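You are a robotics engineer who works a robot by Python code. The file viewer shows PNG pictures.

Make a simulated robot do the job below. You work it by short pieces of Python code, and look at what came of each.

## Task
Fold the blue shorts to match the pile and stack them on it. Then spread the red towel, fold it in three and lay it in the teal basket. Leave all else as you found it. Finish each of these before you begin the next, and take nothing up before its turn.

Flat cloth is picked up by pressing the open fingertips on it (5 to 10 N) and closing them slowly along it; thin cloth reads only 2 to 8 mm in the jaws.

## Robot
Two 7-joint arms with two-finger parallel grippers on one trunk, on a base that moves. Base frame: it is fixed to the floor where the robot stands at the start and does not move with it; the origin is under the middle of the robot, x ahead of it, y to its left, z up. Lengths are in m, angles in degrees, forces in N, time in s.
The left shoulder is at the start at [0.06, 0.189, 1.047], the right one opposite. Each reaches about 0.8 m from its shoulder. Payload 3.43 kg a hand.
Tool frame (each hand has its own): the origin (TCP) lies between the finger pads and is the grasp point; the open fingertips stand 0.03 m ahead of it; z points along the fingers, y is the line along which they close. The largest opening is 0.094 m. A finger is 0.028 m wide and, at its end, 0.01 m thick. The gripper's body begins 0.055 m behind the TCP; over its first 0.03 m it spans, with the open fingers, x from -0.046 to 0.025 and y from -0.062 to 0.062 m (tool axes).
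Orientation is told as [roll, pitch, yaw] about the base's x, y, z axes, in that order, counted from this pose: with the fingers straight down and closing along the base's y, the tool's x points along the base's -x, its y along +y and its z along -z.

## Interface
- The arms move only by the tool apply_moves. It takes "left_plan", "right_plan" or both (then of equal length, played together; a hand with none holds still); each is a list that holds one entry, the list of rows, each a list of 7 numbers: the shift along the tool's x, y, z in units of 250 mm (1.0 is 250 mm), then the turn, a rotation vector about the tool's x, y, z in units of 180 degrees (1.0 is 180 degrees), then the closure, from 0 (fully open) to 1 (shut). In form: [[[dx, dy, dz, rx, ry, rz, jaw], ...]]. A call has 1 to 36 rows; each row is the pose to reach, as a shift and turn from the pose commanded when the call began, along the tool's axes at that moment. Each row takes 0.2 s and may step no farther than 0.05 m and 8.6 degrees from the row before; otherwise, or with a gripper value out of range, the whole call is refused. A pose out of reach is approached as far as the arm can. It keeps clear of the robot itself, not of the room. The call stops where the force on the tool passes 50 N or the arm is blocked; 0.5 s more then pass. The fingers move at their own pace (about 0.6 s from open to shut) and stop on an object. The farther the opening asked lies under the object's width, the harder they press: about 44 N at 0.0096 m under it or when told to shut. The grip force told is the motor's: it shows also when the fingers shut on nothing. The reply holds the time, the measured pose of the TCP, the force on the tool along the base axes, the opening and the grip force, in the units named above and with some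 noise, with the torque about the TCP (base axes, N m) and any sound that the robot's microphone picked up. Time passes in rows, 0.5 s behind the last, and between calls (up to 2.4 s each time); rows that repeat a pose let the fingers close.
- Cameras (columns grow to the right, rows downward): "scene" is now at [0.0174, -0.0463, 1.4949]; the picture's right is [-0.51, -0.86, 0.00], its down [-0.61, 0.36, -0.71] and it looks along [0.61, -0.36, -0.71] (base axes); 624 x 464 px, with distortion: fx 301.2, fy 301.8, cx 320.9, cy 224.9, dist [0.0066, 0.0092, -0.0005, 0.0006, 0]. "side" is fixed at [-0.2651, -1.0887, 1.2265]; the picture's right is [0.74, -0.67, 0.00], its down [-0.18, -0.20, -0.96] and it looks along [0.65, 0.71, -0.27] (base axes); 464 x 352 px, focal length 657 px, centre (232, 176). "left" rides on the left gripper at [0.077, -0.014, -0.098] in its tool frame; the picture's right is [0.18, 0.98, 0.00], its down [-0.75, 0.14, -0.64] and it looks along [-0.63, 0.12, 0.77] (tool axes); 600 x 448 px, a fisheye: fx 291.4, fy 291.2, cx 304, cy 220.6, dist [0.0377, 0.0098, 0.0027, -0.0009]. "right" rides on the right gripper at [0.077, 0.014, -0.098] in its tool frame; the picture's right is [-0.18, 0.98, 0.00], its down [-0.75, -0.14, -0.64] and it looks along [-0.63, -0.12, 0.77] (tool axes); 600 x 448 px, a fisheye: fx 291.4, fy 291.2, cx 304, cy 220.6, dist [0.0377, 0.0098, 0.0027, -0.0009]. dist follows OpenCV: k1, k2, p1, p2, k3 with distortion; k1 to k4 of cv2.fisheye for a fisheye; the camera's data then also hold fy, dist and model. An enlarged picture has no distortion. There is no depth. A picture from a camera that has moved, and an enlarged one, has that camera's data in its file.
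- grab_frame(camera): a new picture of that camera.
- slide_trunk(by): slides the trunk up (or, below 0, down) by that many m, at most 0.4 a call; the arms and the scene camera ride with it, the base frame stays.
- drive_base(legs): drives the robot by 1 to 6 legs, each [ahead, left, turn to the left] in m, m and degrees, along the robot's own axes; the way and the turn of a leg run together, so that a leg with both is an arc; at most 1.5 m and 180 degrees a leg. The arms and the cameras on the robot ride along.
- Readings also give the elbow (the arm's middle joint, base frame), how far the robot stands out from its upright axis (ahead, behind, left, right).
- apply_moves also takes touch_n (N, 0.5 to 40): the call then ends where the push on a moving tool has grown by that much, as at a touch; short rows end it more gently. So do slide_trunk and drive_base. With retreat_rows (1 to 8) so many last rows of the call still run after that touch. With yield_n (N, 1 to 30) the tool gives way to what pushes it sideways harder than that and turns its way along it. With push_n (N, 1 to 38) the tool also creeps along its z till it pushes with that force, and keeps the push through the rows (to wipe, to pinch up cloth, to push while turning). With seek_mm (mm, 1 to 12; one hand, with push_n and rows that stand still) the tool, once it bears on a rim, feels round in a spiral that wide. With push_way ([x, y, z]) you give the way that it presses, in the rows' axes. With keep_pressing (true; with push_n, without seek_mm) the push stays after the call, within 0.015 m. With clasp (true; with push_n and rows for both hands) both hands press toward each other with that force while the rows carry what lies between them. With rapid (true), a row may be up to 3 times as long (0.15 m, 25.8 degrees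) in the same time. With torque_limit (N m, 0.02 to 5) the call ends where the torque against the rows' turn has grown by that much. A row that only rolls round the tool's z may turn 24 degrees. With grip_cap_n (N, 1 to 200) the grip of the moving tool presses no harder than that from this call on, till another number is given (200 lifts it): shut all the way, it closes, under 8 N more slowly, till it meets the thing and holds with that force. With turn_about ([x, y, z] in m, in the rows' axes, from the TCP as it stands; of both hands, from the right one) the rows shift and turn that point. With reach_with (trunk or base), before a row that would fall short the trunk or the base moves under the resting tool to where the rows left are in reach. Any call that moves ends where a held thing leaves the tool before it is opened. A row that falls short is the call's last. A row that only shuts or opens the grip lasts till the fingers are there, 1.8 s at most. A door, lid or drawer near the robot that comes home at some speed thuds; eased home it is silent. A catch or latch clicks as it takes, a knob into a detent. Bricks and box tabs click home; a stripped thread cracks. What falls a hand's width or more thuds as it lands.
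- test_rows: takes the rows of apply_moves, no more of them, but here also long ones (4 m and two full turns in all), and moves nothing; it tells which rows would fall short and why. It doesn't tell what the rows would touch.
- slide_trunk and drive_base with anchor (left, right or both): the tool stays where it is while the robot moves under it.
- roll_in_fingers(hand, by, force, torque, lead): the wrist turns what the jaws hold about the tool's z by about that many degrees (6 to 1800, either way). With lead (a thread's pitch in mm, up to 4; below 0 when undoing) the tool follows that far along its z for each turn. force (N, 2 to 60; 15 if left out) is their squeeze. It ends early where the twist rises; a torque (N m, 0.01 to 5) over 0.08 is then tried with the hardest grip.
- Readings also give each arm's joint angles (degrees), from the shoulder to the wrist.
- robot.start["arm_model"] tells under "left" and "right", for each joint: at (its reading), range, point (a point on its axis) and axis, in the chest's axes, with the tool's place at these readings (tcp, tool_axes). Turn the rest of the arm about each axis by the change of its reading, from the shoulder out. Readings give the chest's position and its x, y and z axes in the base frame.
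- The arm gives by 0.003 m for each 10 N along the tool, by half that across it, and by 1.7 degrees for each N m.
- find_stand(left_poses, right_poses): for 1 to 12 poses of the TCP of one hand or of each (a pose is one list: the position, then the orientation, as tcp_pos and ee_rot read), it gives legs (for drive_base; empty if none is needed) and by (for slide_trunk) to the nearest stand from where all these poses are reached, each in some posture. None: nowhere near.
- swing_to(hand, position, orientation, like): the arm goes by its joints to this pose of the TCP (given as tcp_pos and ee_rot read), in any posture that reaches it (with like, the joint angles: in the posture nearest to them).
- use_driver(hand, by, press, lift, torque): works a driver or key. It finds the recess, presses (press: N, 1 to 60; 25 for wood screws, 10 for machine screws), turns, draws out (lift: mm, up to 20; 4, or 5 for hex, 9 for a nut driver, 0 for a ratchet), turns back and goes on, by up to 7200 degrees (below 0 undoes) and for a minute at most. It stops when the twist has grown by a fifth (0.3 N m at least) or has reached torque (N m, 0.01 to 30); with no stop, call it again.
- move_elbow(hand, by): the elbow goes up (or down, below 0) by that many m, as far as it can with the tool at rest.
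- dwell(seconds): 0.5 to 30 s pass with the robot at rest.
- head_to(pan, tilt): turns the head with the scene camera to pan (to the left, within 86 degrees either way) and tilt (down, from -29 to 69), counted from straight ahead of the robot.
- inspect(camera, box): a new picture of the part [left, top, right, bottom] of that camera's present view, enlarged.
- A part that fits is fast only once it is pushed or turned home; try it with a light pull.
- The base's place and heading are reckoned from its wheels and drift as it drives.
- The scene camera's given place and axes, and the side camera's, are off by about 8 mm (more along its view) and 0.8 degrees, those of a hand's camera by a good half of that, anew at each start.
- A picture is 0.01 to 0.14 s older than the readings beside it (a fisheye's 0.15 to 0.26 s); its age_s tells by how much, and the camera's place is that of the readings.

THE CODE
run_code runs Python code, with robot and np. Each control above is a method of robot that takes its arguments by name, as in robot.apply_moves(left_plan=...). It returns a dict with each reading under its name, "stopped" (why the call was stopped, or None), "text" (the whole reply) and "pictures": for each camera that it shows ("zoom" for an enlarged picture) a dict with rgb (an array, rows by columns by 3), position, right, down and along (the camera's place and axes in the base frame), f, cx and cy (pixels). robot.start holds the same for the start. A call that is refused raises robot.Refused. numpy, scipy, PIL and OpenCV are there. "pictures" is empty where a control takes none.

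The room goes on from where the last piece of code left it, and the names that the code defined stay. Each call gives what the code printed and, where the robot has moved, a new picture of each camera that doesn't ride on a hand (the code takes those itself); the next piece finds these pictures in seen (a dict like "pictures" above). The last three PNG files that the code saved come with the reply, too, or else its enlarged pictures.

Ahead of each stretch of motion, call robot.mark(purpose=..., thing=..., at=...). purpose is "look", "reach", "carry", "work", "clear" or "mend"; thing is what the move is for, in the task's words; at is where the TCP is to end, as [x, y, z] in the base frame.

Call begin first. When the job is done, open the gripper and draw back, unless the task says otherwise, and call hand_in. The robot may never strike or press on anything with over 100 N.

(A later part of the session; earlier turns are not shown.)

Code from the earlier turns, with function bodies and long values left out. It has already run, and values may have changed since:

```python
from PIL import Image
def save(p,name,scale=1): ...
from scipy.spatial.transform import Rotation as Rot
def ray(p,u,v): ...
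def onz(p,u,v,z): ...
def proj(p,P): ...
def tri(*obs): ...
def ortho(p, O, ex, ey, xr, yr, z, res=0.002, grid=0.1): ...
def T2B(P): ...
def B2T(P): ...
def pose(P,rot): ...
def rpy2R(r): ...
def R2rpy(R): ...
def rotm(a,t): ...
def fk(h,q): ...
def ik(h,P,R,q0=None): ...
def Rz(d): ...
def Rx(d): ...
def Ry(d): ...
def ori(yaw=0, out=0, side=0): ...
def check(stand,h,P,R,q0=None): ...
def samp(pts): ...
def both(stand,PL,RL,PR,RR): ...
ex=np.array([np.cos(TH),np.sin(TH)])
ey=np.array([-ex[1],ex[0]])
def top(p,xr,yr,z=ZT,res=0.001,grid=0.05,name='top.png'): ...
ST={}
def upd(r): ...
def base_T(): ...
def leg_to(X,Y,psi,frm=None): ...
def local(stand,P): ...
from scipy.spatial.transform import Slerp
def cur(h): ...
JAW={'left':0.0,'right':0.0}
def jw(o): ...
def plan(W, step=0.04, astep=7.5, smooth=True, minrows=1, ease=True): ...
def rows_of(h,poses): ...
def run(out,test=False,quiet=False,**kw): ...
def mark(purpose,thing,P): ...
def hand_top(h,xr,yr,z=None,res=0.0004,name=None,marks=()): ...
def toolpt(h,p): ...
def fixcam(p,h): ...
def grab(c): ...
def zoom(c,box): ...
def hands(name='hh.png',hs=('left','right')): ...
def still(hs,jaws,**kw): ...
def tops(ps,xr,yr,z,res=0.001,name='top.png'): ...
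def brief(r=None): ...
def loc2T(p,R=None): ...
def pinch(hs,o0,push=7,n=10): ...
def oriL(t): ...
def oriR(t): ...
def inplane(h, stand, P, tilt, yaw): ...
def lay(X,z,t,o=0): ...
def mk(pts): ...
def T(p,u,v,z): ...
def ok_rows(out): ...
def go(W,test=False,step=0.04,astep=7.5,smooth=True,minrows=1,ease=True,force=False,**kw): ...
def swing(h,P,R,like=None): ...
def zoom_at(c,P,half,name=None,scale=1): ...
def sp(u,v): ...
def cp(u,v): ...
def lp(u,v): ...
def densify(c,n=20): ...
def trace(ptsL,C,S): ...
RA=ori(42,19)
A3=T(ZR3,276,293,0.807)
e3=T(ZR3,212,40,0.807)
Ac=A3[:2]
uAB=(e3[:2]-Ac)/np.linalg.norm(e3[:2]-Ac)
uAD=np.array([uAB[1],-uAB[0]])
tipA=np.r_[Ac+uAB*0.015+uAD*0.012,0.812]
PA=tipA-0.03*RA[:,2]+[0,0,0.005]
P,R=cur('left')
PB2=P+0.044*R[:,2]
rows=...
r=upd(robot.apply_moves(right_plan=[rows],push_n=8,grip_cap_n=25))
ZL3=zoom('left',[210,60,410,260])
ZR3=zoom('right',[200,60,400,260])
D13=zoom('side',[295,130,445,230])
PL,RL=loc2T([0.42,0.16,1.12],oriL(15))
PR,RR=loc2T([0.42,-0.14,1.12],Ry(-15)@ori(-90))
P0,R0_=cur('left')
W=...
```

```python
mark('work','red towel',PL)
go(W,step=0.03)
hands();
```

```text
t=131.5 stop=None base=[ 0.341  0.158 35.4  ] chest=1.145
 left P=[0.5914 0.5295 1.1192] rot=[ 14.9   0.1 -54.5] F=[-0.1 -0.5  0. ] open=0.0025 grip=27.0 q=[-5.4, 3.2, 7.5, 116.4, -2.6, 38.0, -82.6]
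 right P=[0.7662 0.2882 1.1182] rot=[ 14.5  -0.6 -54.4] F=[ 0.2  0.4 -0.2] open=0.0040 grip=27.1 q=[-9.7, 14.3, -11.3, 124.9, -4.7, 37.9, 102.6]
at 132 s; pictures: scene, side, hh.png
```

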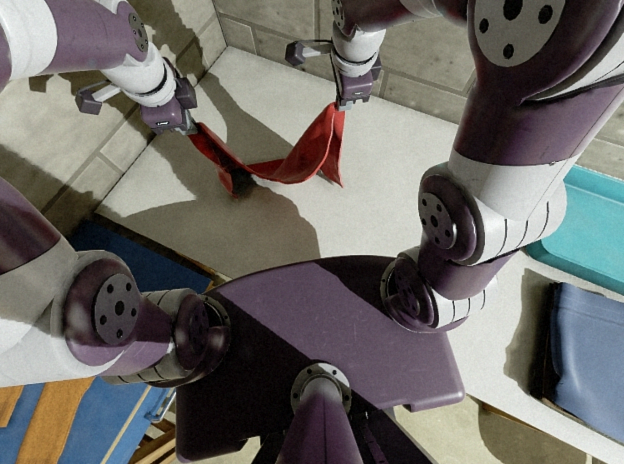

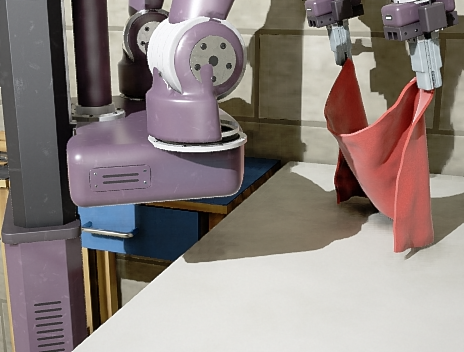

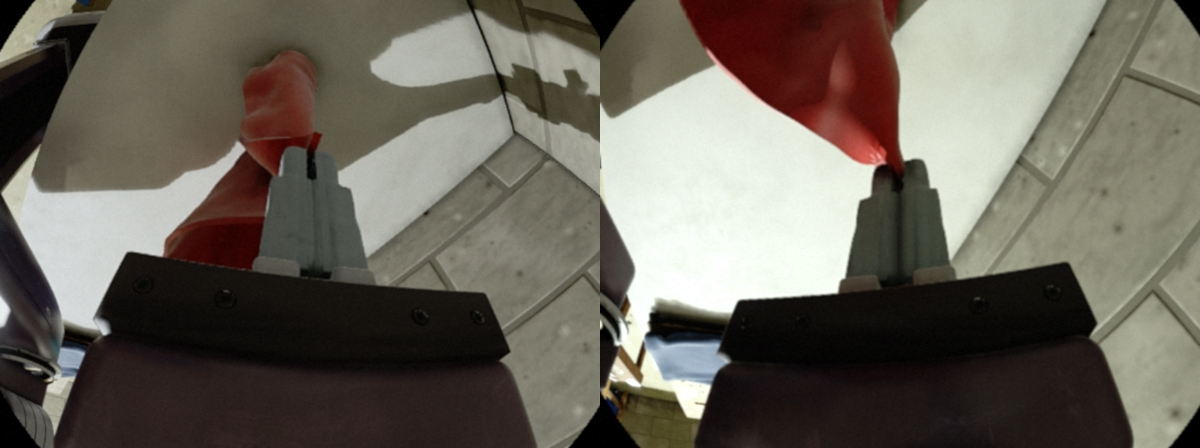

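```python
PL,RL=loc2T([0.42,0.195,1.15],oriL(20));PR,RR=loc2T([0.42,-0.195,1.15],Ry(-20)@ori(-90))
mark('work','red towel',PL)
go({'left':[(PL,RL,0)],'right':[(PR,RR,0)]},step=0.02)
PL=loc2T([0.42,0.26,1.15]);PR=loc2T([0.42,-0.26,1.15])
go({'left':[(PL,None,0)],'right':[(PR,None,0)]},step=0.005,ease=False,touch_n=1.8)
print(np.linalg.norm(cur('left')[0]-cur('right')[0]))
hands();
D14=zoom('side',[280,0,464,300]);save(D14,'zs.png',1.5)
```

```text
t=134.1 stop=None base=[ 0.341  0.158 35.4  ] chest=1.145
 left P=[0.5707 0.5602 1.1503] rot=[ 20.2   0.3 -54.8] F=[ 0.4 -0.5 -0.3] open=0.0025 grip=26.6 q=[1.6, -1.4, 6.1, 117.8, 0.5, 37.2, -92.0]
 right P=[0.7961 0.2423 1.1496] rot=[ 19.9   0.  -54.7] F=[-0.3  0.4 -0.1] open=0.0040 grip=27.7 q=[0.6, 8.4, -12.2, 127.3, 0.5, 36.6, 88.9]
t=137.0 stop=stopped in row 11 (right hand): the force on the tool changed by as much as was asked; the commanded pose now lies on the row's line, as far along as the tool got base=[ 0.341  0.158 35.4  ] chest=1.145
 left P=[0.5477 0.5929 1.1503] rot=[ 20.2   0.3 -54.8] F=[ 1.  -1.2 -0.1] open=0.0025 grip=26.7 q=[9.4, -0.9, 6.4, 116.9, 5.0, 37.6, -102.9]
 right P=[0.8196 0.2088 1.1497] rot=[ 19.9   0.1 -54.6] F=[-1.2  1.6 -0.3] open=0.0040 grip=27.2 q=[8.7, 8.6, -11.7, 126.4, 5.2, 37.0, 77.6]
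0.4706946037506697
at 138 s; pictures: scene, side, hh.png, zs.png
```

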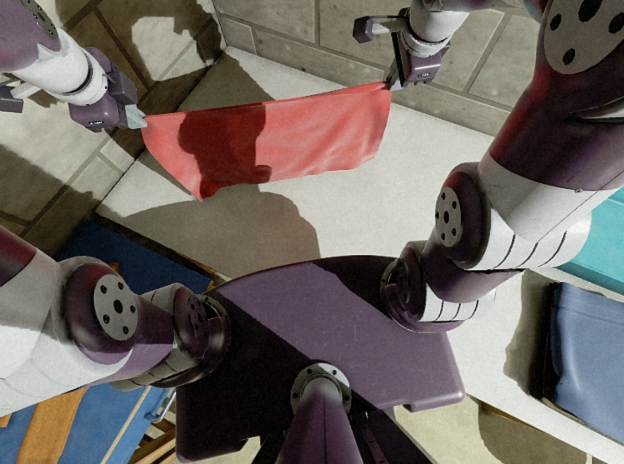

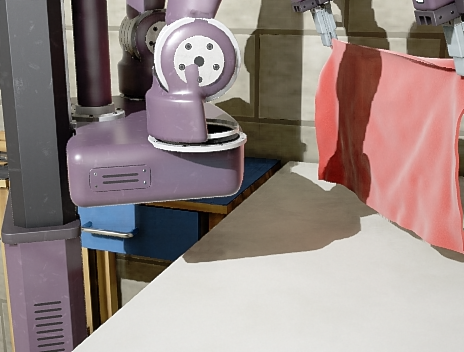

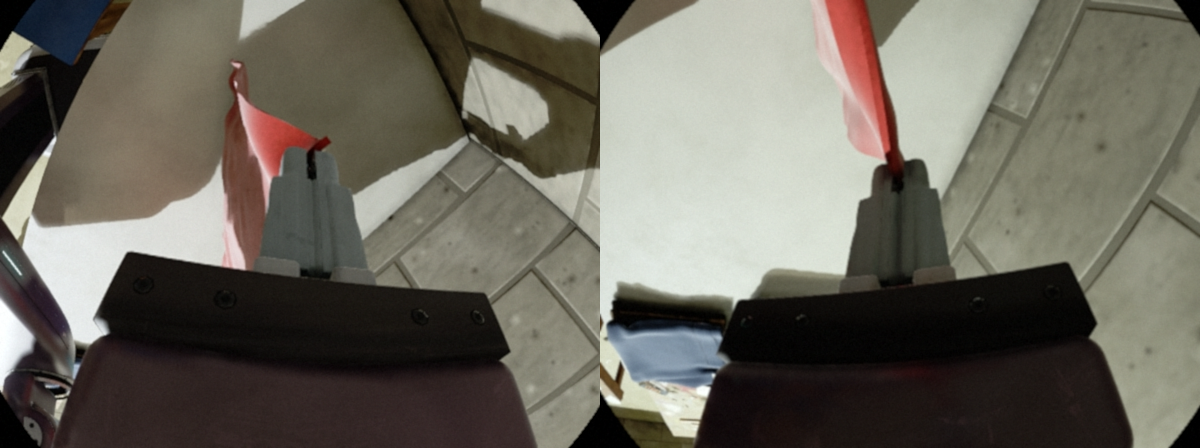

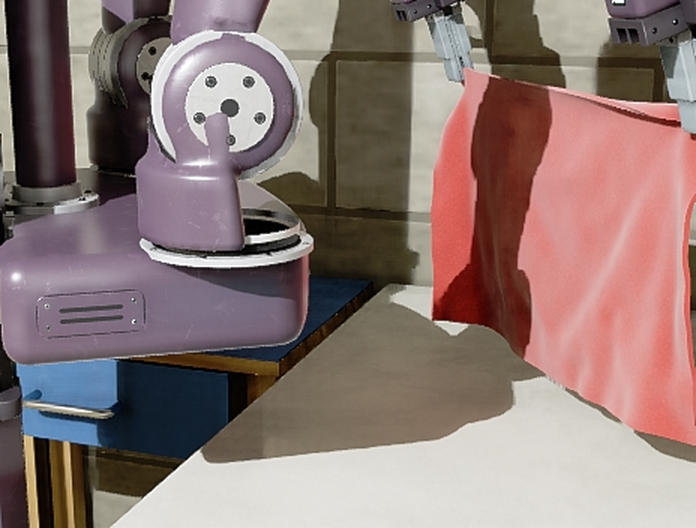

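```python
S14=seen['scene'];Dd=seen['side']
X,res=tri((S14,200,200),(Dd,319-4,179-2));print('bottom L',B2T(X).round(3),res)
X,res=tri((S14,375,157),(Dd,464-4,251-2));print('bottom R',B2T(X).round(3),res)
def plate_gap(stand,P):
    p=Rz(-stand[2])@(np.array(P)-[stand[0],stand[1],stand[3]])
    dx=p[0]-(0.146-0.55*min(abs(p[1]),0.25)**2);dy=abs(p[1])-0.26;dz=max(p[2]+0.137,-0.205-p[2])
    g=np.linalg.norm(np.maximum([dx,dy,dz],0)) if max(dx,dy,dz)>0 else max(dx,dy,dz)
    for s in(1,-1):
        if -0.14<p[2]<0.06: g=min(g,np.hypot(p[0]-0.06,p[1]-s*0.189)-0.075)
    return g
def hand_gap(stand,h,P,R):
    P=np.array(P);c=[0.077,-0.014 if h=='left' else 0.014,-0.098]
    pts=[(c,0.028),([0,0,-0.205],0.05),([0,0,-0.14],0.045),([-0.01,0.04,-0.075],0.035),([-0.01,-0.04,-0.075],0.035)]
    return min(plate_gap(stand,P+R@np.array(p))-r for p,r in pts)
def rep(stand,PL,RL,PR,RR):
    a=check(stand,'left',PL,RL);b=check(stand,'right',PR,RR)
    d=np.linalg.norm(samp(a[3])[:,None]-samp(b[3])[None],axis=2).min()
    print(np.round(stand,2),'L',a[0].round(0),'e%.0f/%.0f'%(a[1],a[2]),'pg%.3f'%hand_gap(stand,'left',PL,RL),'| R',b[0].round(0),'e%.0f/%.0f'%(b[1],b[2]),'pg%.3f'%hand_gap(stand,'right',PR,RR),'gap%.2f'%d)
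for st in[(0.22,0,50,1.145),(0.24,0,45,1.145),(0.22,0,55,1.145)]:
    for Y,z,s,o in[(0.36,1.14,28,20),(0.30,1.06,25,15),(0.20,0.96,25,10),(0.19,0.845,25,5)]:
        rep(st,[0.44,Y,z],ori(0,0,s),[0.905,Y,z],ori(0,o,s))
```

```text
bottom L [0.537 0.596 0.831] [0.0084 0.0084]
bottom R [0.844 0.215 0.854] [0.0042 0.0042]
[ 0.22  0.   50.    1.14] L [-34.   6.  13. 106. -34.  53.   4.] e0/0 pg0.248 | R [11. 56. -1. 40. 10. 52. 40.] e0/0 pg0.472 gap0.24
[ 0.22  0.   50.    1.14] L [-42.   3.  29. 105. -36.  45.  18.] e0/0 pg0.158 | R [17. 49.  9. 54. 17. 43. 26.] e0/0 pg0.434 gap0.22
[ 0.22  0.   50.    1.14] L [-59.  11.  42. 100. -41.  39.  44.] e0/0 pg0.040 | R [28. 45. 22. 62. 33. 36. -0.] e0/0 pg0.378 gap0.17
[ 0.22  0.   50.    1.14] L [-61.  23.  59.  82. -51.  32.  58.] e0/0 pg0.024 | R [30. 63. 22. 51. 38. 37. -8.] e0/0 pg0.383 gap0.18
[ 0.24  0.   45.    1.14] L [-28.  -3.  18. 111. -35.  52.   5.] e0/0 pg0.212 | R [ 4. 56. -1. 40.  8. 52. 43.] e0/0 pg0.475 gap0.26
[ 0.24  0.   45.    1.14] L [-38.  -4.  31. 112. -37.  44.  21.] e0/0 pg0.122 | R [10. 48. 10. 54. 16. 42. 29.] e0/0 pg0.436 gap0.24
[ 0.24  0.   45.    1.14] L [-57.   4.  46. 105. -42.  38.  49.] e0/0 pg0.028 | R [21. 44. 24. 63. 33. 34.  2.] e0/0 pg0.373 gap0.19
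[ 0.24  0.   45.    1.14] L [-59.  16.  65.  86. -54.  31.  65.] e0/0 pg0.011 | R [23. 61. 24. 52. 39. 35. -7.] e0/0 pg0.385 gap0.19
[ 0.22  0.   55.    1.14] L [-38.  10.  10. 104. -34.  53.   3.] e0/0 pg0.241 | R [17. 49.  3. 47. 11. 48. 38.] e0/0 pg0.456 gap0.24
[ 0.22  0.   55.    1.14] L [-46.   5.  29. 102. -36.  46.  16.] e0/0 pg0.165 | R [23. 44. 12. 58. 19. 41. 24.] e0/0 pg0.419 gap0.22
[ 0.22  0.   55.    1.14] L [-62.  13.  41.  98. -41.  40.  42.] e0/0 pg0.038 | R [34. 42. 25. 64. 35. 35. -3.] e0/0 pg0.364 gap0.16
[ 0.22  0.   55.    1.14] L [-64.  25.  58.  80. -50.  33.  55.] e0/0 pg0.022 | R [ 36.  59.  25.  53.  40.  36. -11.] e0/0 pg0.364 gap0.16
at 138 s; pictures: none, as the robot has not moved
```

```python
mark('work','red towel',[0.44,0.25,1.135])
upd(robot.drive_base(legs=[leg_to(0.22,-0.11,50)]));brief()
PL0,RL0=cur('left');PR0,RR0=cur('right')
c0=(PL0+PR0)/2;a0=np.degrees(np.arctan2(*(PR0-PL0)[[1,0]]));b=base_T()
YS=b[1]+0.355;c1=np.array([0.672,YS,1.135])
RL1=ori(0,0,28);RR1=ori(0,20,28)
def pair(c,a,sep,tipoff=True,RL=None,RR=None):
    u=np.array([np.cos(np.radians(a)),np.sin(np.radians(a)),0]);return c-u*sep/2,c+u*sep/2
WL=[];WR=[]
for t in(0.25,0.5,0.75,1.0):
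    c=c0+(c1-c0)*t;c[2]=1.15 if t<0.8 else 1.135
    l,r_=pair(c,a0*(1-t),0.466-0.010*t)
    WL.append((l,Slerp([0,1],Rot.from_matrix([RL0,RL1]))(t).as_matrix(),0));WR.append((r_,Slerp([0,1],Rot.from_matrix([RR0,RR1]))(t).as_matrix(),0))
W={'left':WL,'right':WR};print(a0,WL[-1][0],WR[-1][0])
if go(W,test=True,step=0.025): go(W,step=0.025)
hands();
```

```text
t=140.5 stop=None base=[ 0.216 -0.117 50.7  ] chest=1.145
 left P=[0.3019 0.3586 1.1503] rot=[ 20.3   0.4 -39.8] F=[ 1.3 -1.2 -0.3] open=0.0025 grip=26.9 q=[9.4, -0.9, 6.4, 117.0, 5.0, 37.5, -103.1]
 right P=[0.6651 0.0589 1.1492] rot=[ 20.    0.2 -39.7] F=[-0.9  1.3 -0.4] open=0.0040 grip=27.7 q=[8.7, 8.6, -11.6, 126.5, 5.2, 36.8, 77.7]
-39.52880407149085 [0.444      0.23754123 1.135     ] [0.9        0.23754123 1.135     ]
12 rows; every row is in reach
t=144.5 stop=None base=[ 0.216 -0.118 50.7  ] chest=1.145
 left P=[0.444  0.2385 1.1345] rot=[27.9  0.  -0.2] F=[ 1.2 -0.1  0.3] open=0.0025 grip=27.0 q=[-34.9, 7.3, 11.0, 106.5, -34.7, 52.4, 5.2]
 right P=[0.9    0.2392 1.1361] rot=[ 29.6 -17.7  -9.9] F=[-0.6  0.8 -0.4] open=0.0040 grip=27.0 q=[12.0, 59.9, -15.9, 54.8, 10.1, 48.2, 39.0]
at 145 s; pictures: scene, side, hh.png
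```

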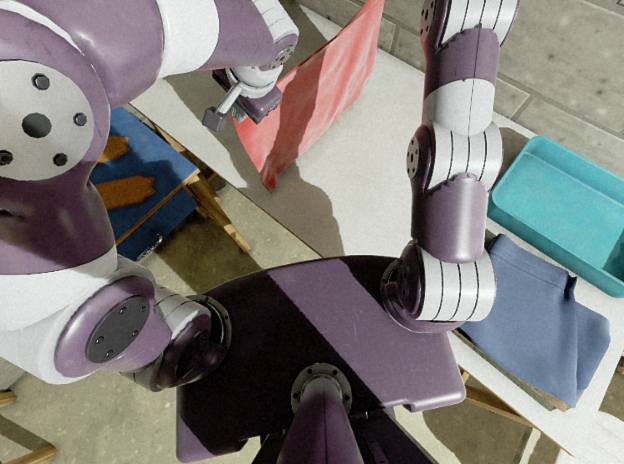

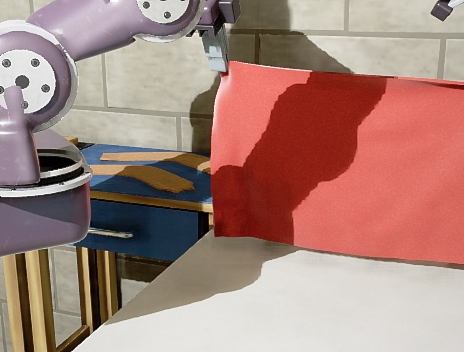

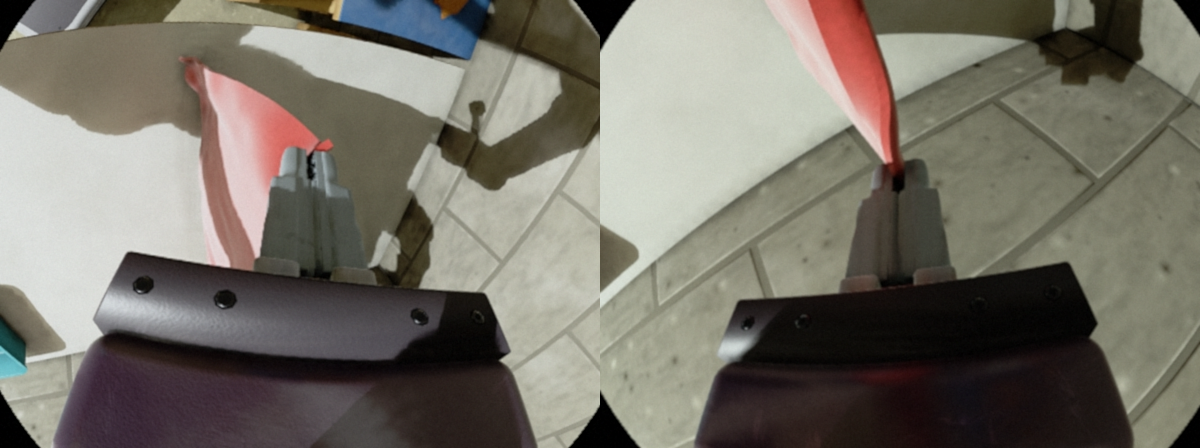

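```python
def lay2(Y,z,sl=28,sr=28,o=20): return ([0.444,Y,z],ori(0,0,sl),0),([0.900,Y,z+0.003],ori(0,o,sr),0)
def mk2(pts):
    a=[lay2(*p) for p in pts];return {'left':[x[0] for x in a],'right':[x[1] for x in a]}
mark('work','red towel',[0.444,0.085,1.005])
go(mk2([(0.205,1.112,28,28,20),(0.165,1.085,27,28,18),(0.085,1.005,25,28,14)]),step=0.016)
pl,pr=hands();S15=grab('scene');D15=grab('side')
Image.fromarray(np.hstack([S15['rgb'][:352],D15['rgb']]).astype(np.uint8)).save('m.png')
```

```text
t=148.2 stop=None base=[ 0.216 -0.118 50.7  ] chest=1.145
 left P=[0.4447 0.0854 1.005 ] rot=[25.3 -0.1  0.5] F=[ 0.2 -0.1  0. ] open=0.0025 grip=26.7 q=[-59.1, 14.4, 23.7, 109.9, -38.4, 42.8, 40.4]
 right P=[0.9005 0.084  1.007 ] rot=[ 28.7 -12.5  -6.7] F=[-0.5  0.6 -0.2] open=0.0040 grip=27.4 q=[28.2, 48.5, -2.7, 85.4, 40.9, 30.1, -6.9]
at 149 s; pictures: scene, side, hh.png, m.png
```

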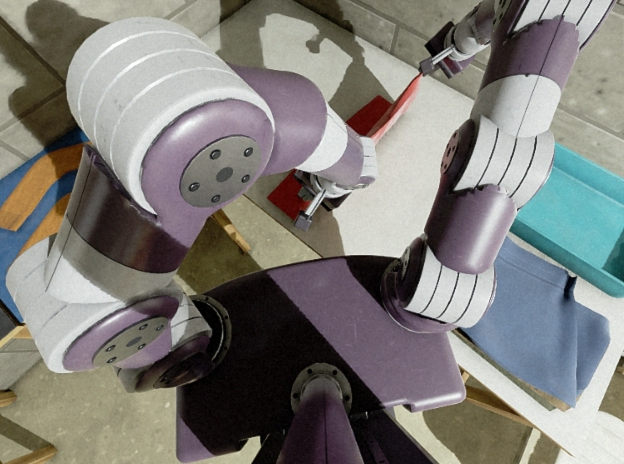

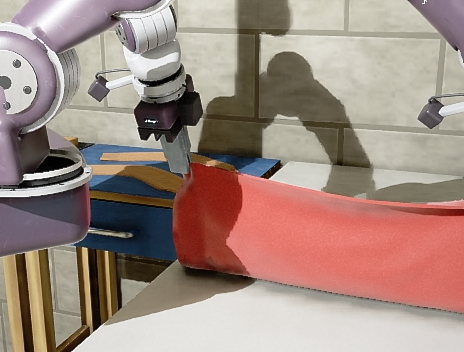

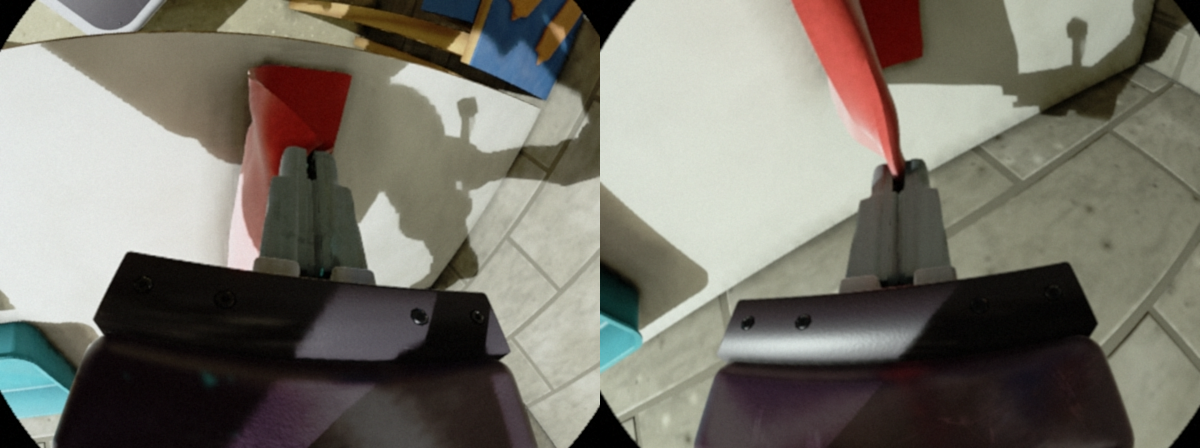

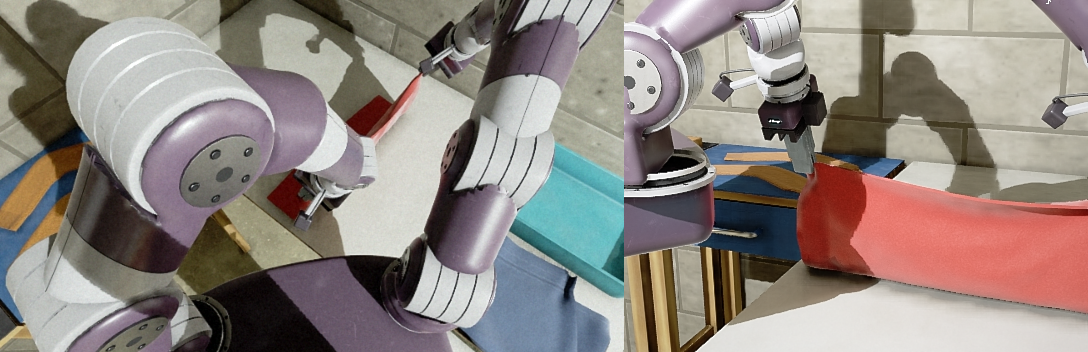

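```python
b=base_T()
mark('work','red towel',[0.444,-0.062,0.842])
upd(robot.drive_base(legs=[leg_to(b[0],b[1]-0.155,b[2])],anchor='both'));brief()
W=mk2([(0.0,0.925,26,29,12),(-0.045,0.868,28,30,10),(-0.062,0.842,28,30,10)])
if go(W,test=True,step=0.016): go(W,step=0.016)
pl,pr=hands()
```

```text
t=152.6 stop=None base=[ 0.213 -0.276 50.4  ] chest=1.145
 left P=[0.4419 0.0821 1.0051] rot=[25.4  0.   0.5] F=[ 0.9 -0.2  0.2] open=0.0025 grip=26.5 q=[-33.5, 16.4, 22.9, 107.4, -46.3, 34.6, 22.6]
 right P=[0.8984 0.0828 1.0073] rot=[ 28.6 -12.2  -6.3] F=[-0.2  0.5  0.1] open=0.0040 grip=27.3 q=[13.6, 68.1, -10.4, 55.5, 20.1, 40.1, 27.7]
14 rows; every row is in reach
t=156.1 stop=None base=[ 0.213 -0.275 50.4  ] chest=1.145
 left P=[ 0.4446 -0.062   0.8425] rot=[27.7  0.2 -0. ] F=[0.4 0.1 0.7] open=0.0025 grip=26.2 q=[-58.6, 33.0, 43.6, 91.3, -61.4, 31.6, 66.5]
 right P=[ 0.8994 -0.0624  0.8448] rot=[30.2 -8.9 -5.1] F=[-0.3  0.7  0.3] open=0.0040 grip=27.3 q=[28.6, 67.0, 7.4, 68.5, 58.8, 26.9, -26.6]
at 156 s; pictures: scene, side, hh.png
```

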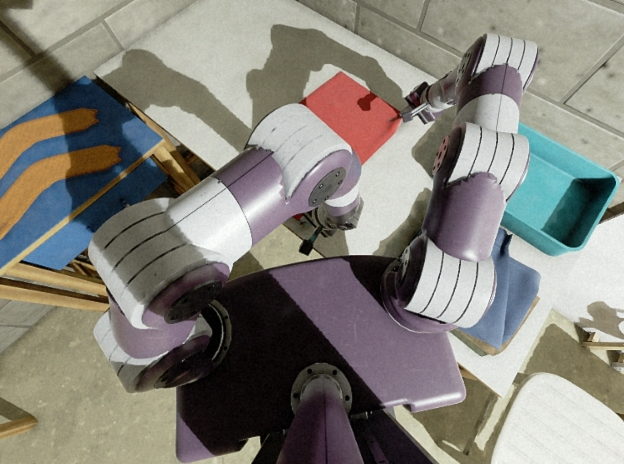

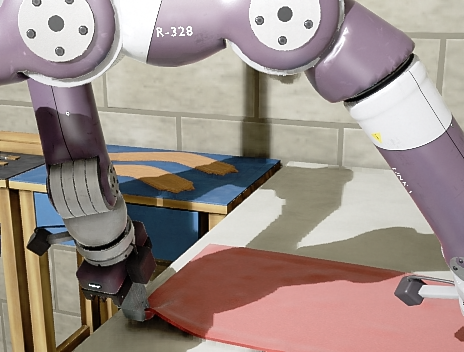

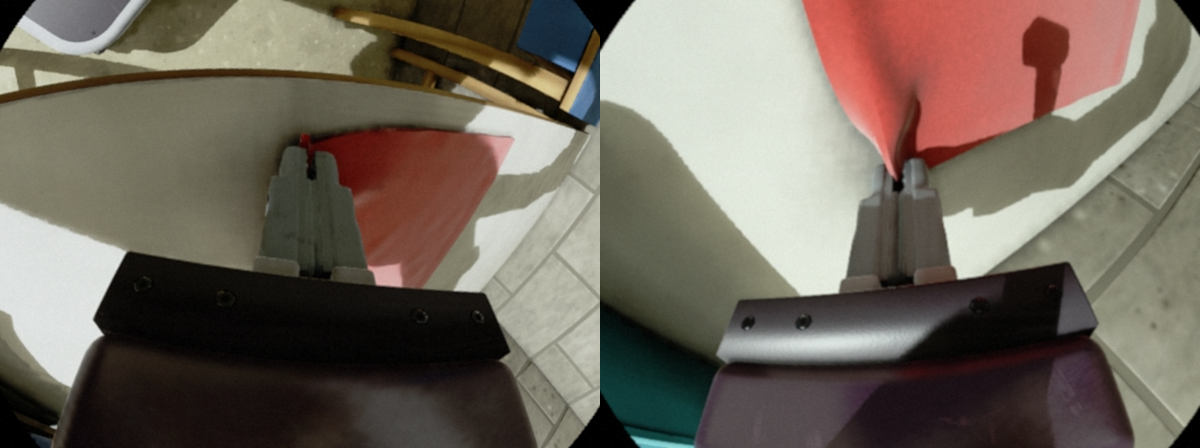

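```python
mark('clear','red towel',[0.47,-0.05,0.95])
still(('left','right'),[jw(0.026)])
PL,RL=loc2T([0.42,0.22,1.02],ori(-78));PR,RR=loc2T([0.42,-0.22,1.02],ori(78))
W={'left':[([0.446,-0.076,0.852],ori(0,0,26),0.026),([0.46,-0.068,0.885],ori(-10,0,18),0.028),([0.47,-0.02,0.94],ori(-15,0,8),0.035),(PL,RL,0.05)],
   'right':[([0.899,-0.095,0.852],None,0.026),([0.895,-0.105,0.885],ori(3,8,26),0.028),([0.86,-0.10,0.95],ori(25,8,16),0.035),(PR,RR,0.05)]}
if go(W,test=True,step=0.035): go(W,step=0.035)
pl,pr=hands()
```

```text
t=156.9 stop=None base=[ 0.213 -0.275 50.5  ] chest=1.145
 left P=[ 0.4442 -0.0621  0.8421] rot=[28.  -0.2 -0. ] F=[ 0.8 -0.3  0.5] open=0.0264 grip=0.0 q=[-58.9, 32.9, 44.0, 91.0, -62.0, 31.8, 67.4]
 right P=[ 0.8994 -0.0613  0.8473] rot=[30.3 -8.9 -5.1] F=[-0.4  2.9  3.9] open=0.0256 grip=0.1 q=[28.6, 66.9, 7.2, 68.5, 58.5, 27.1, -26.1]
23 rows; every row is in reach
t=162.6 stop=None base=[ 0.213 -0.275 50.4  ] chest=1.145
 left P=[0.3104 0.1883 1.0205] rot=[  0.1   0.1 -27.4] F=[-0.1 -0.5  0.1] open=0.0485 grip=0.0 q=[5.0, 20.1, 9.4, 111.8, -0.2, 38.6, -82.8]
 right P=[ 0.6503 -0.0921  1.0182] rot=[  0.   -0.2 128.7] F=[-0.  -0.2  0.1] open=0.0500 grip=0.1 q=[5.1, 19.5, 10.9, 111.0, 0.3, 38.4, -83.6]
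at 163 s; pictures: scene, side, hh.png
```

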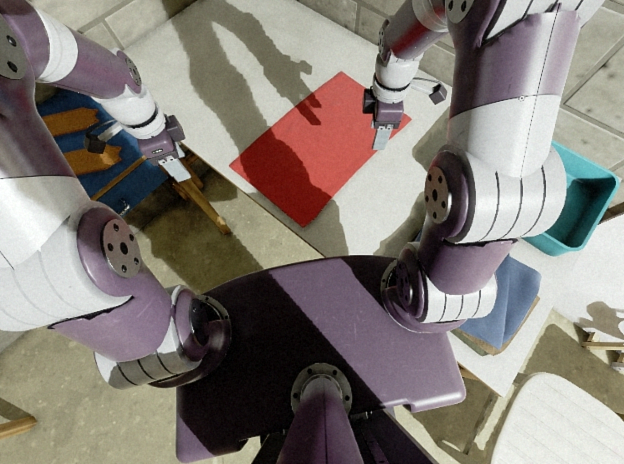

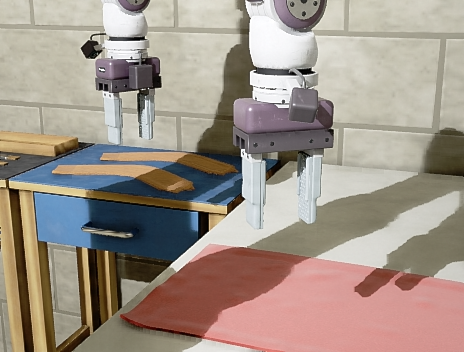

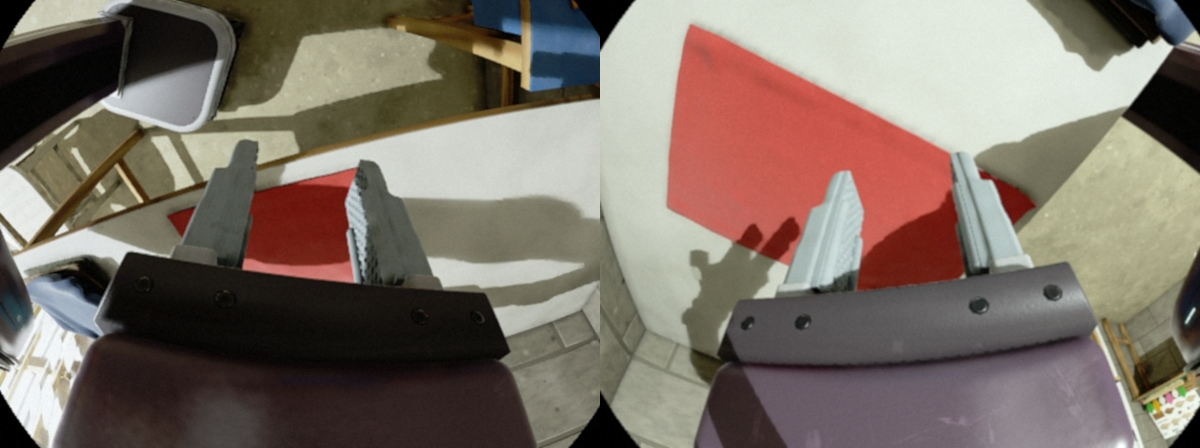

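```python
S16=seen['scene']
print([T(S16,u,v,0.805) for u,v in[(229,166),(303,228),(411,119),(341,71)]])
print([T(pr,u,v,0.805) for u,v in[(91,24),(67,206)]],T(pl,168,216,0.805))
mark('reach','red towel',[0.55,0.29,1.02])
upd(robot.drive_base(legs=[leg_to(0.13,0.07,0)]));brief()
pl,pr=hands();Z17=zoom('scene',[170,50,430,270]);save(Z17,'z.png',1.4)
tops([pl,Z17,pr],(0.35,1.0),(-0.15,0.32),0.805)
```

```text
[array([0.411, 0.231, 0.805]), array([ 0.407, -0.061,  0.805]), array([ 0.895, -0.076,  0.805]), array([0.907, 0.215, 0.805])]
[array([ 0.902, -0.072,  0.805]), array([0.923, 0.22 , 0.805])] [ 0.42  -0.055  0.805]
t=165.5 stop=None base=[ 0.138  0.068 -2.5  ] chest=1.145
 left P=[0.5633 0.2737 1.0206] rot=[  0.1   0.1 -80.5] F=[-0.4 -0.1  0.2] open=0.0485 grip=0.2 q=[4.9, 20.1, 9.4, 111.8, -0.2, 38.5, -82.7]
 right P=[ 0.5429 -0.1665  1.0184] rot=[ 0.  -0.2 75.6] F=[ 0.3 -0.4  0.3] open=0.0500 grip=0.0 q=[5.2, 19.4, 11.0, 111.2, 0.3, 38.4, -83.6]
at 165 s; pictures: scene, side, hh.png, z.png, top.png
```

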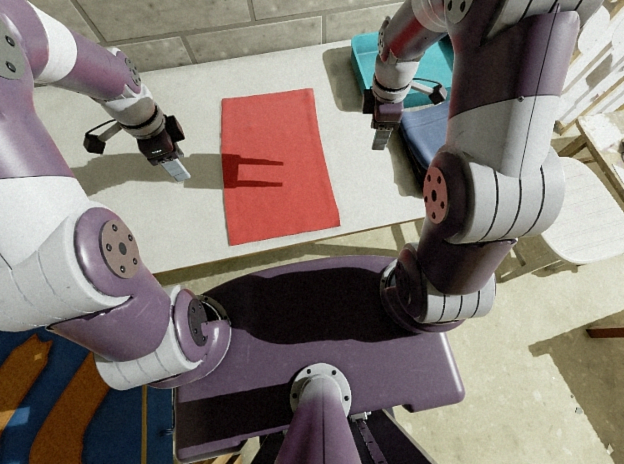

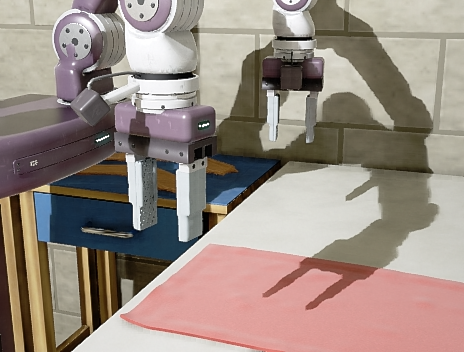

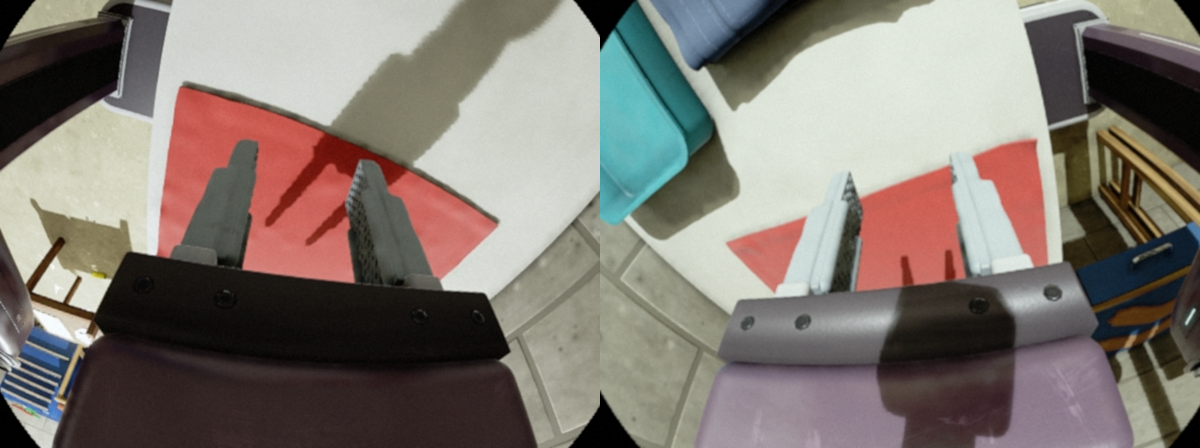

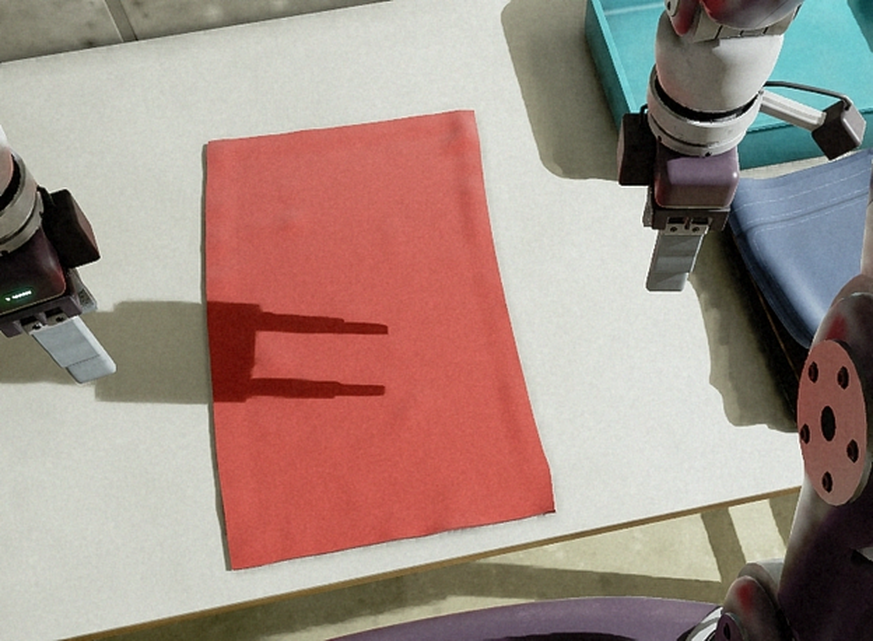

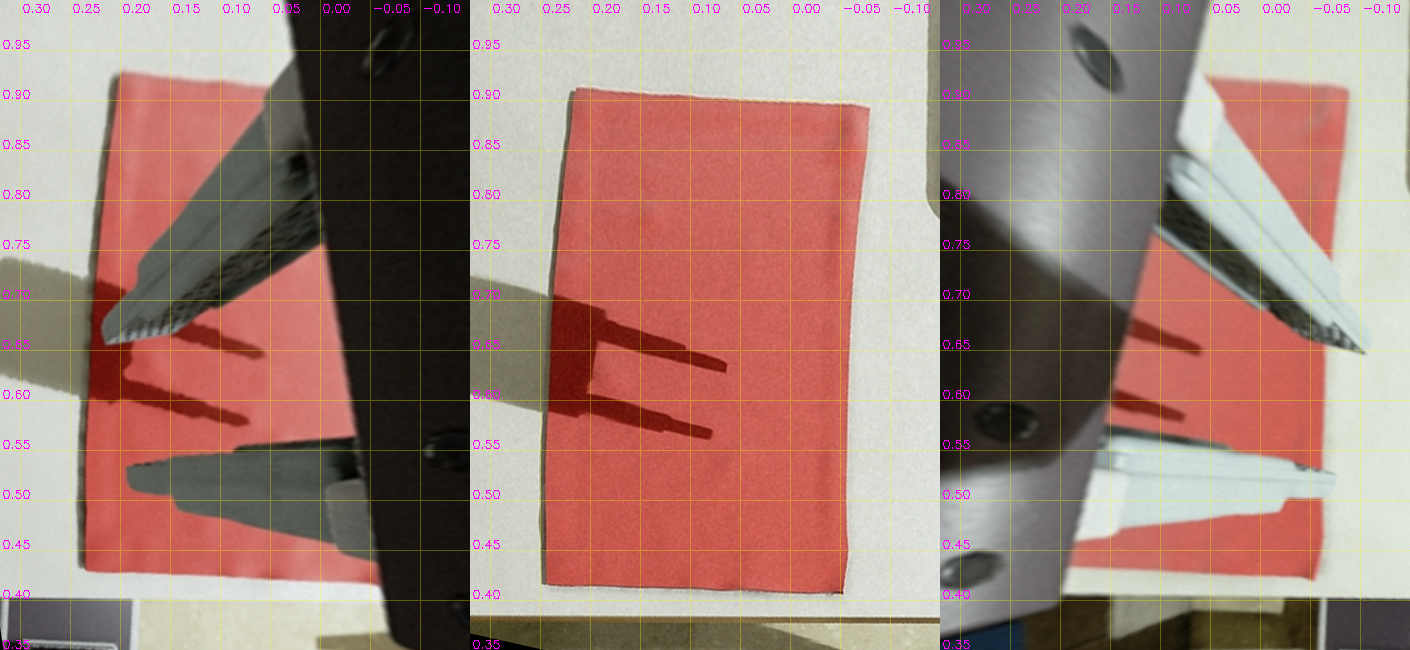

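```python
def stand(): return tuple(base_T())+(ST['chest position'][2],)
def ip(h,P,tilt,dyaw=0): return inplane(h,stand(),P,tilt,(-90 if h=='left' else 90)+dyaw)
PL=[0.441,0.216,0.875];PR=[0.434,-0.036,0.878]
mark('reach','red towel',PL)
W={'left':[([0.455,0.222,0.93],ip('left',PL,3,-1),0.044),(PL,ip('left',PL,3,-2),0.044)],'right':[([0.45,-0.05,0.93],ip('right',PR,3,-3),0.044),(PR,ip('right',PR,3,-2),0.044)]}
if go(W,test=True,step=0.035): go(W,step=0.035)
pl,pr=hands()
a=ortho(pl,(0,0),ex,ey,(0.36,0.56),(0.10,0.30),0.805,0.0004,0.02);b=ortho(pr,(0,0),ex,ey,(0.36,0.56),(-0.12,0.08),0.808,0.0004,0.02)
n=min(len(a),len(b));Image.fromarray(np.hstack([a[:n],b[:n]])).save('top.png')
```

```text
7 rows; every row is in reach
t=168.3 stop=None base=[ 0.138  0.069 -2.5  ] chest=1.145
 left P=[0.4421 0.2165 0.8748] rot=[  3.   -0.4 -91.7] F=[-0.5 -0.2 -0.2] open=0.0454 grip=0.0 q=[-7.8, 23.1, 32.6, 127.8, 1.0, -6.5, -82.3]
 right P=[ 0.4335 -0.0355  0.8783] rot=[-2.8 -1.1 88. ] F=[ 0.2 -0.3  0. ] open=0.0441 grip=0.1 q=[-20.9, 21.7, 34.0, 123.3, -1.4, -2.2, -68.3]
at 168 s; pictures: scene, side, hh.png, top.png
```

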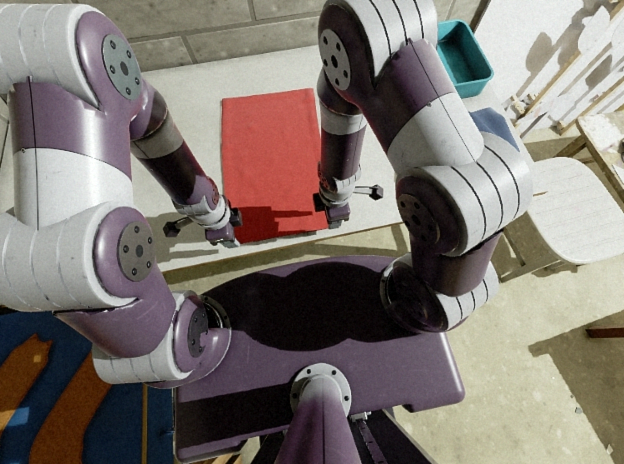

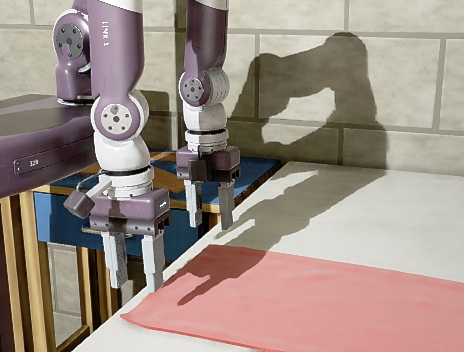

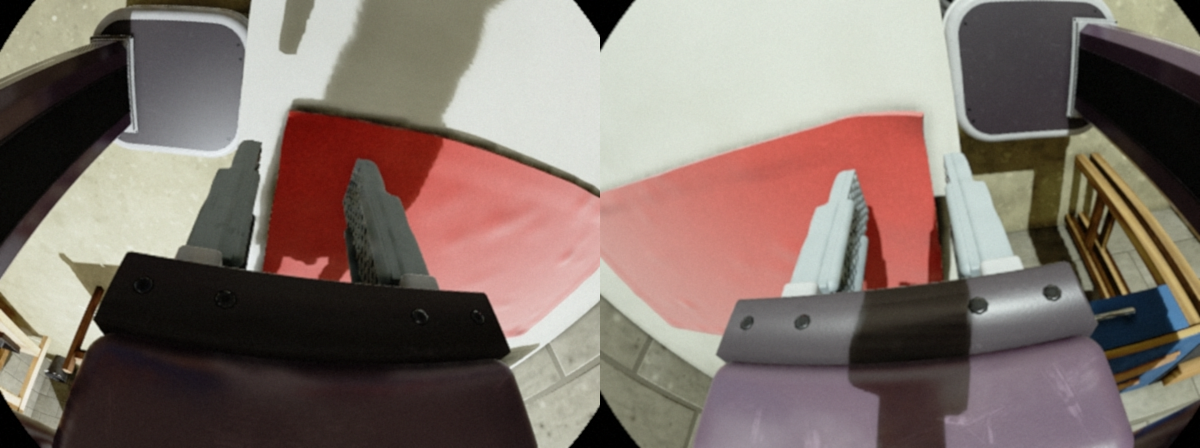

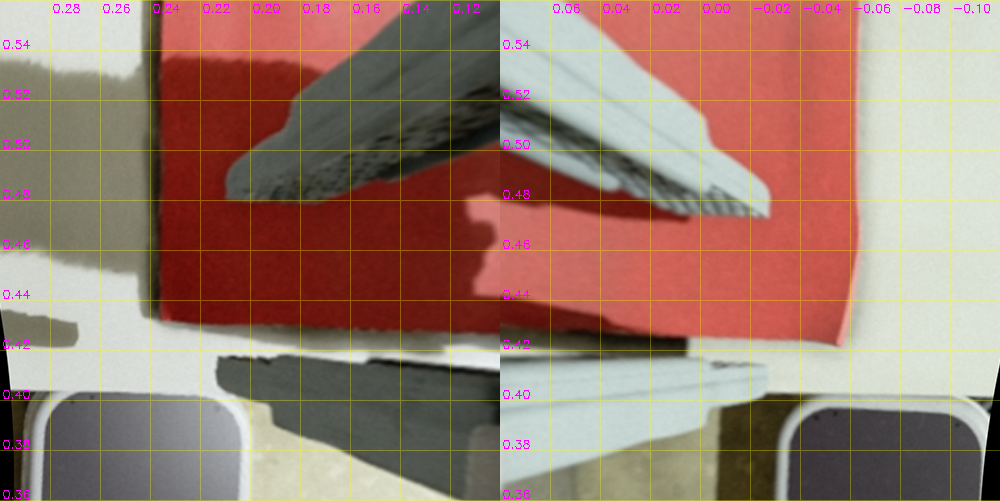

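```python
def pinch2(o0,push=7,hs=('left','right'),pre=5,steps=3):
    js=[jw(o0)]*pre+[jw(o) for o in np.linspace(o0,0.014,steps+1)[1:]]+[1.0,1.0]
    r=still(hs,js,push_n=push,grip_cap_n=25)
    if r['stopped'] and 'left the tool' in r['stopped']:
        o=max(ST[h+'_opening'] for h in hs)
        still(hs,([jw((o+0.01)/2)] if o>0.025 else [])+[1.0,1.0],push_n=push)
def tipzoom(name='hh.png'):
    a=zoom('left',[200,60,420,280]);b=zoom('right',[190,60,410,280])
    Image.fromarray(np.hstack([a['rgb'],b['rgb']]).astype(np.uint8)).save(name)
PL=[0.443,0.217,0.840];PR=[0.436,-0.039,0.844]
mark('reach','red towel',PL)
go({'left':[(PL,ip('left',PL,4,-2),0.044)],'right':[(PR,ip('right',PR,4,-2),0.044)]},step=0.014)
mark('work','red towel',PL)
pinch2(0.044)
tipzoom()
Z18=zoom('scene',[170,50,430,270]);tops([Z17,Z18],(0.35,1.0),(-0.15,0.32),0.805)
```

```text
t=169.5 stop=None base=[ 0.138  0.069 -2.5  ] chest=1.145
 left P=[0.4427 0.2176 0.8399] rot=[  3.8  -0.6 -92.2] F=[-0.4 -0.   0.2] open=0.0454 grip=0.1 q=[-7.4, 29.3, 36.3, 123.3, -0.1, -12.9, -82.2]
 right P=[ 0.4362 -0.0389  0.8438] rot=[-3.5 -1.4 88. ] F=[ 0.3 -0.1  0.1] open=0.0441 grip=0.0 q=[-20.0, 27.5, 37.8, 118.7, -1.0, -7.9, -69.6]
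t=173.6 stop=None base=[ 0.138  0.069 -2.5  ] chest=1.145
 left P=[0.4438 0.2172 0.8335] rot=[  4.5  -0.4 -92.2] F=[ 1.1 -2.4  8. ] open=0.0046 grip=27.6 q=[-7.6, 30.5, 37.1, 122.3, 0.8, -14.4, -82.8]
 right P=[ 0.437  -0.0389  0.8367] rot=[-4.  -1.4 88.2] F=[0.2 2.3 8.7] open=0.0059 grip=24.0 q=[-20.0, 28.6, 38.7, 117.6, 0.0, -9.2, -70.7]
at 174 s; pictures: scene, side, hh.png, top.png
```

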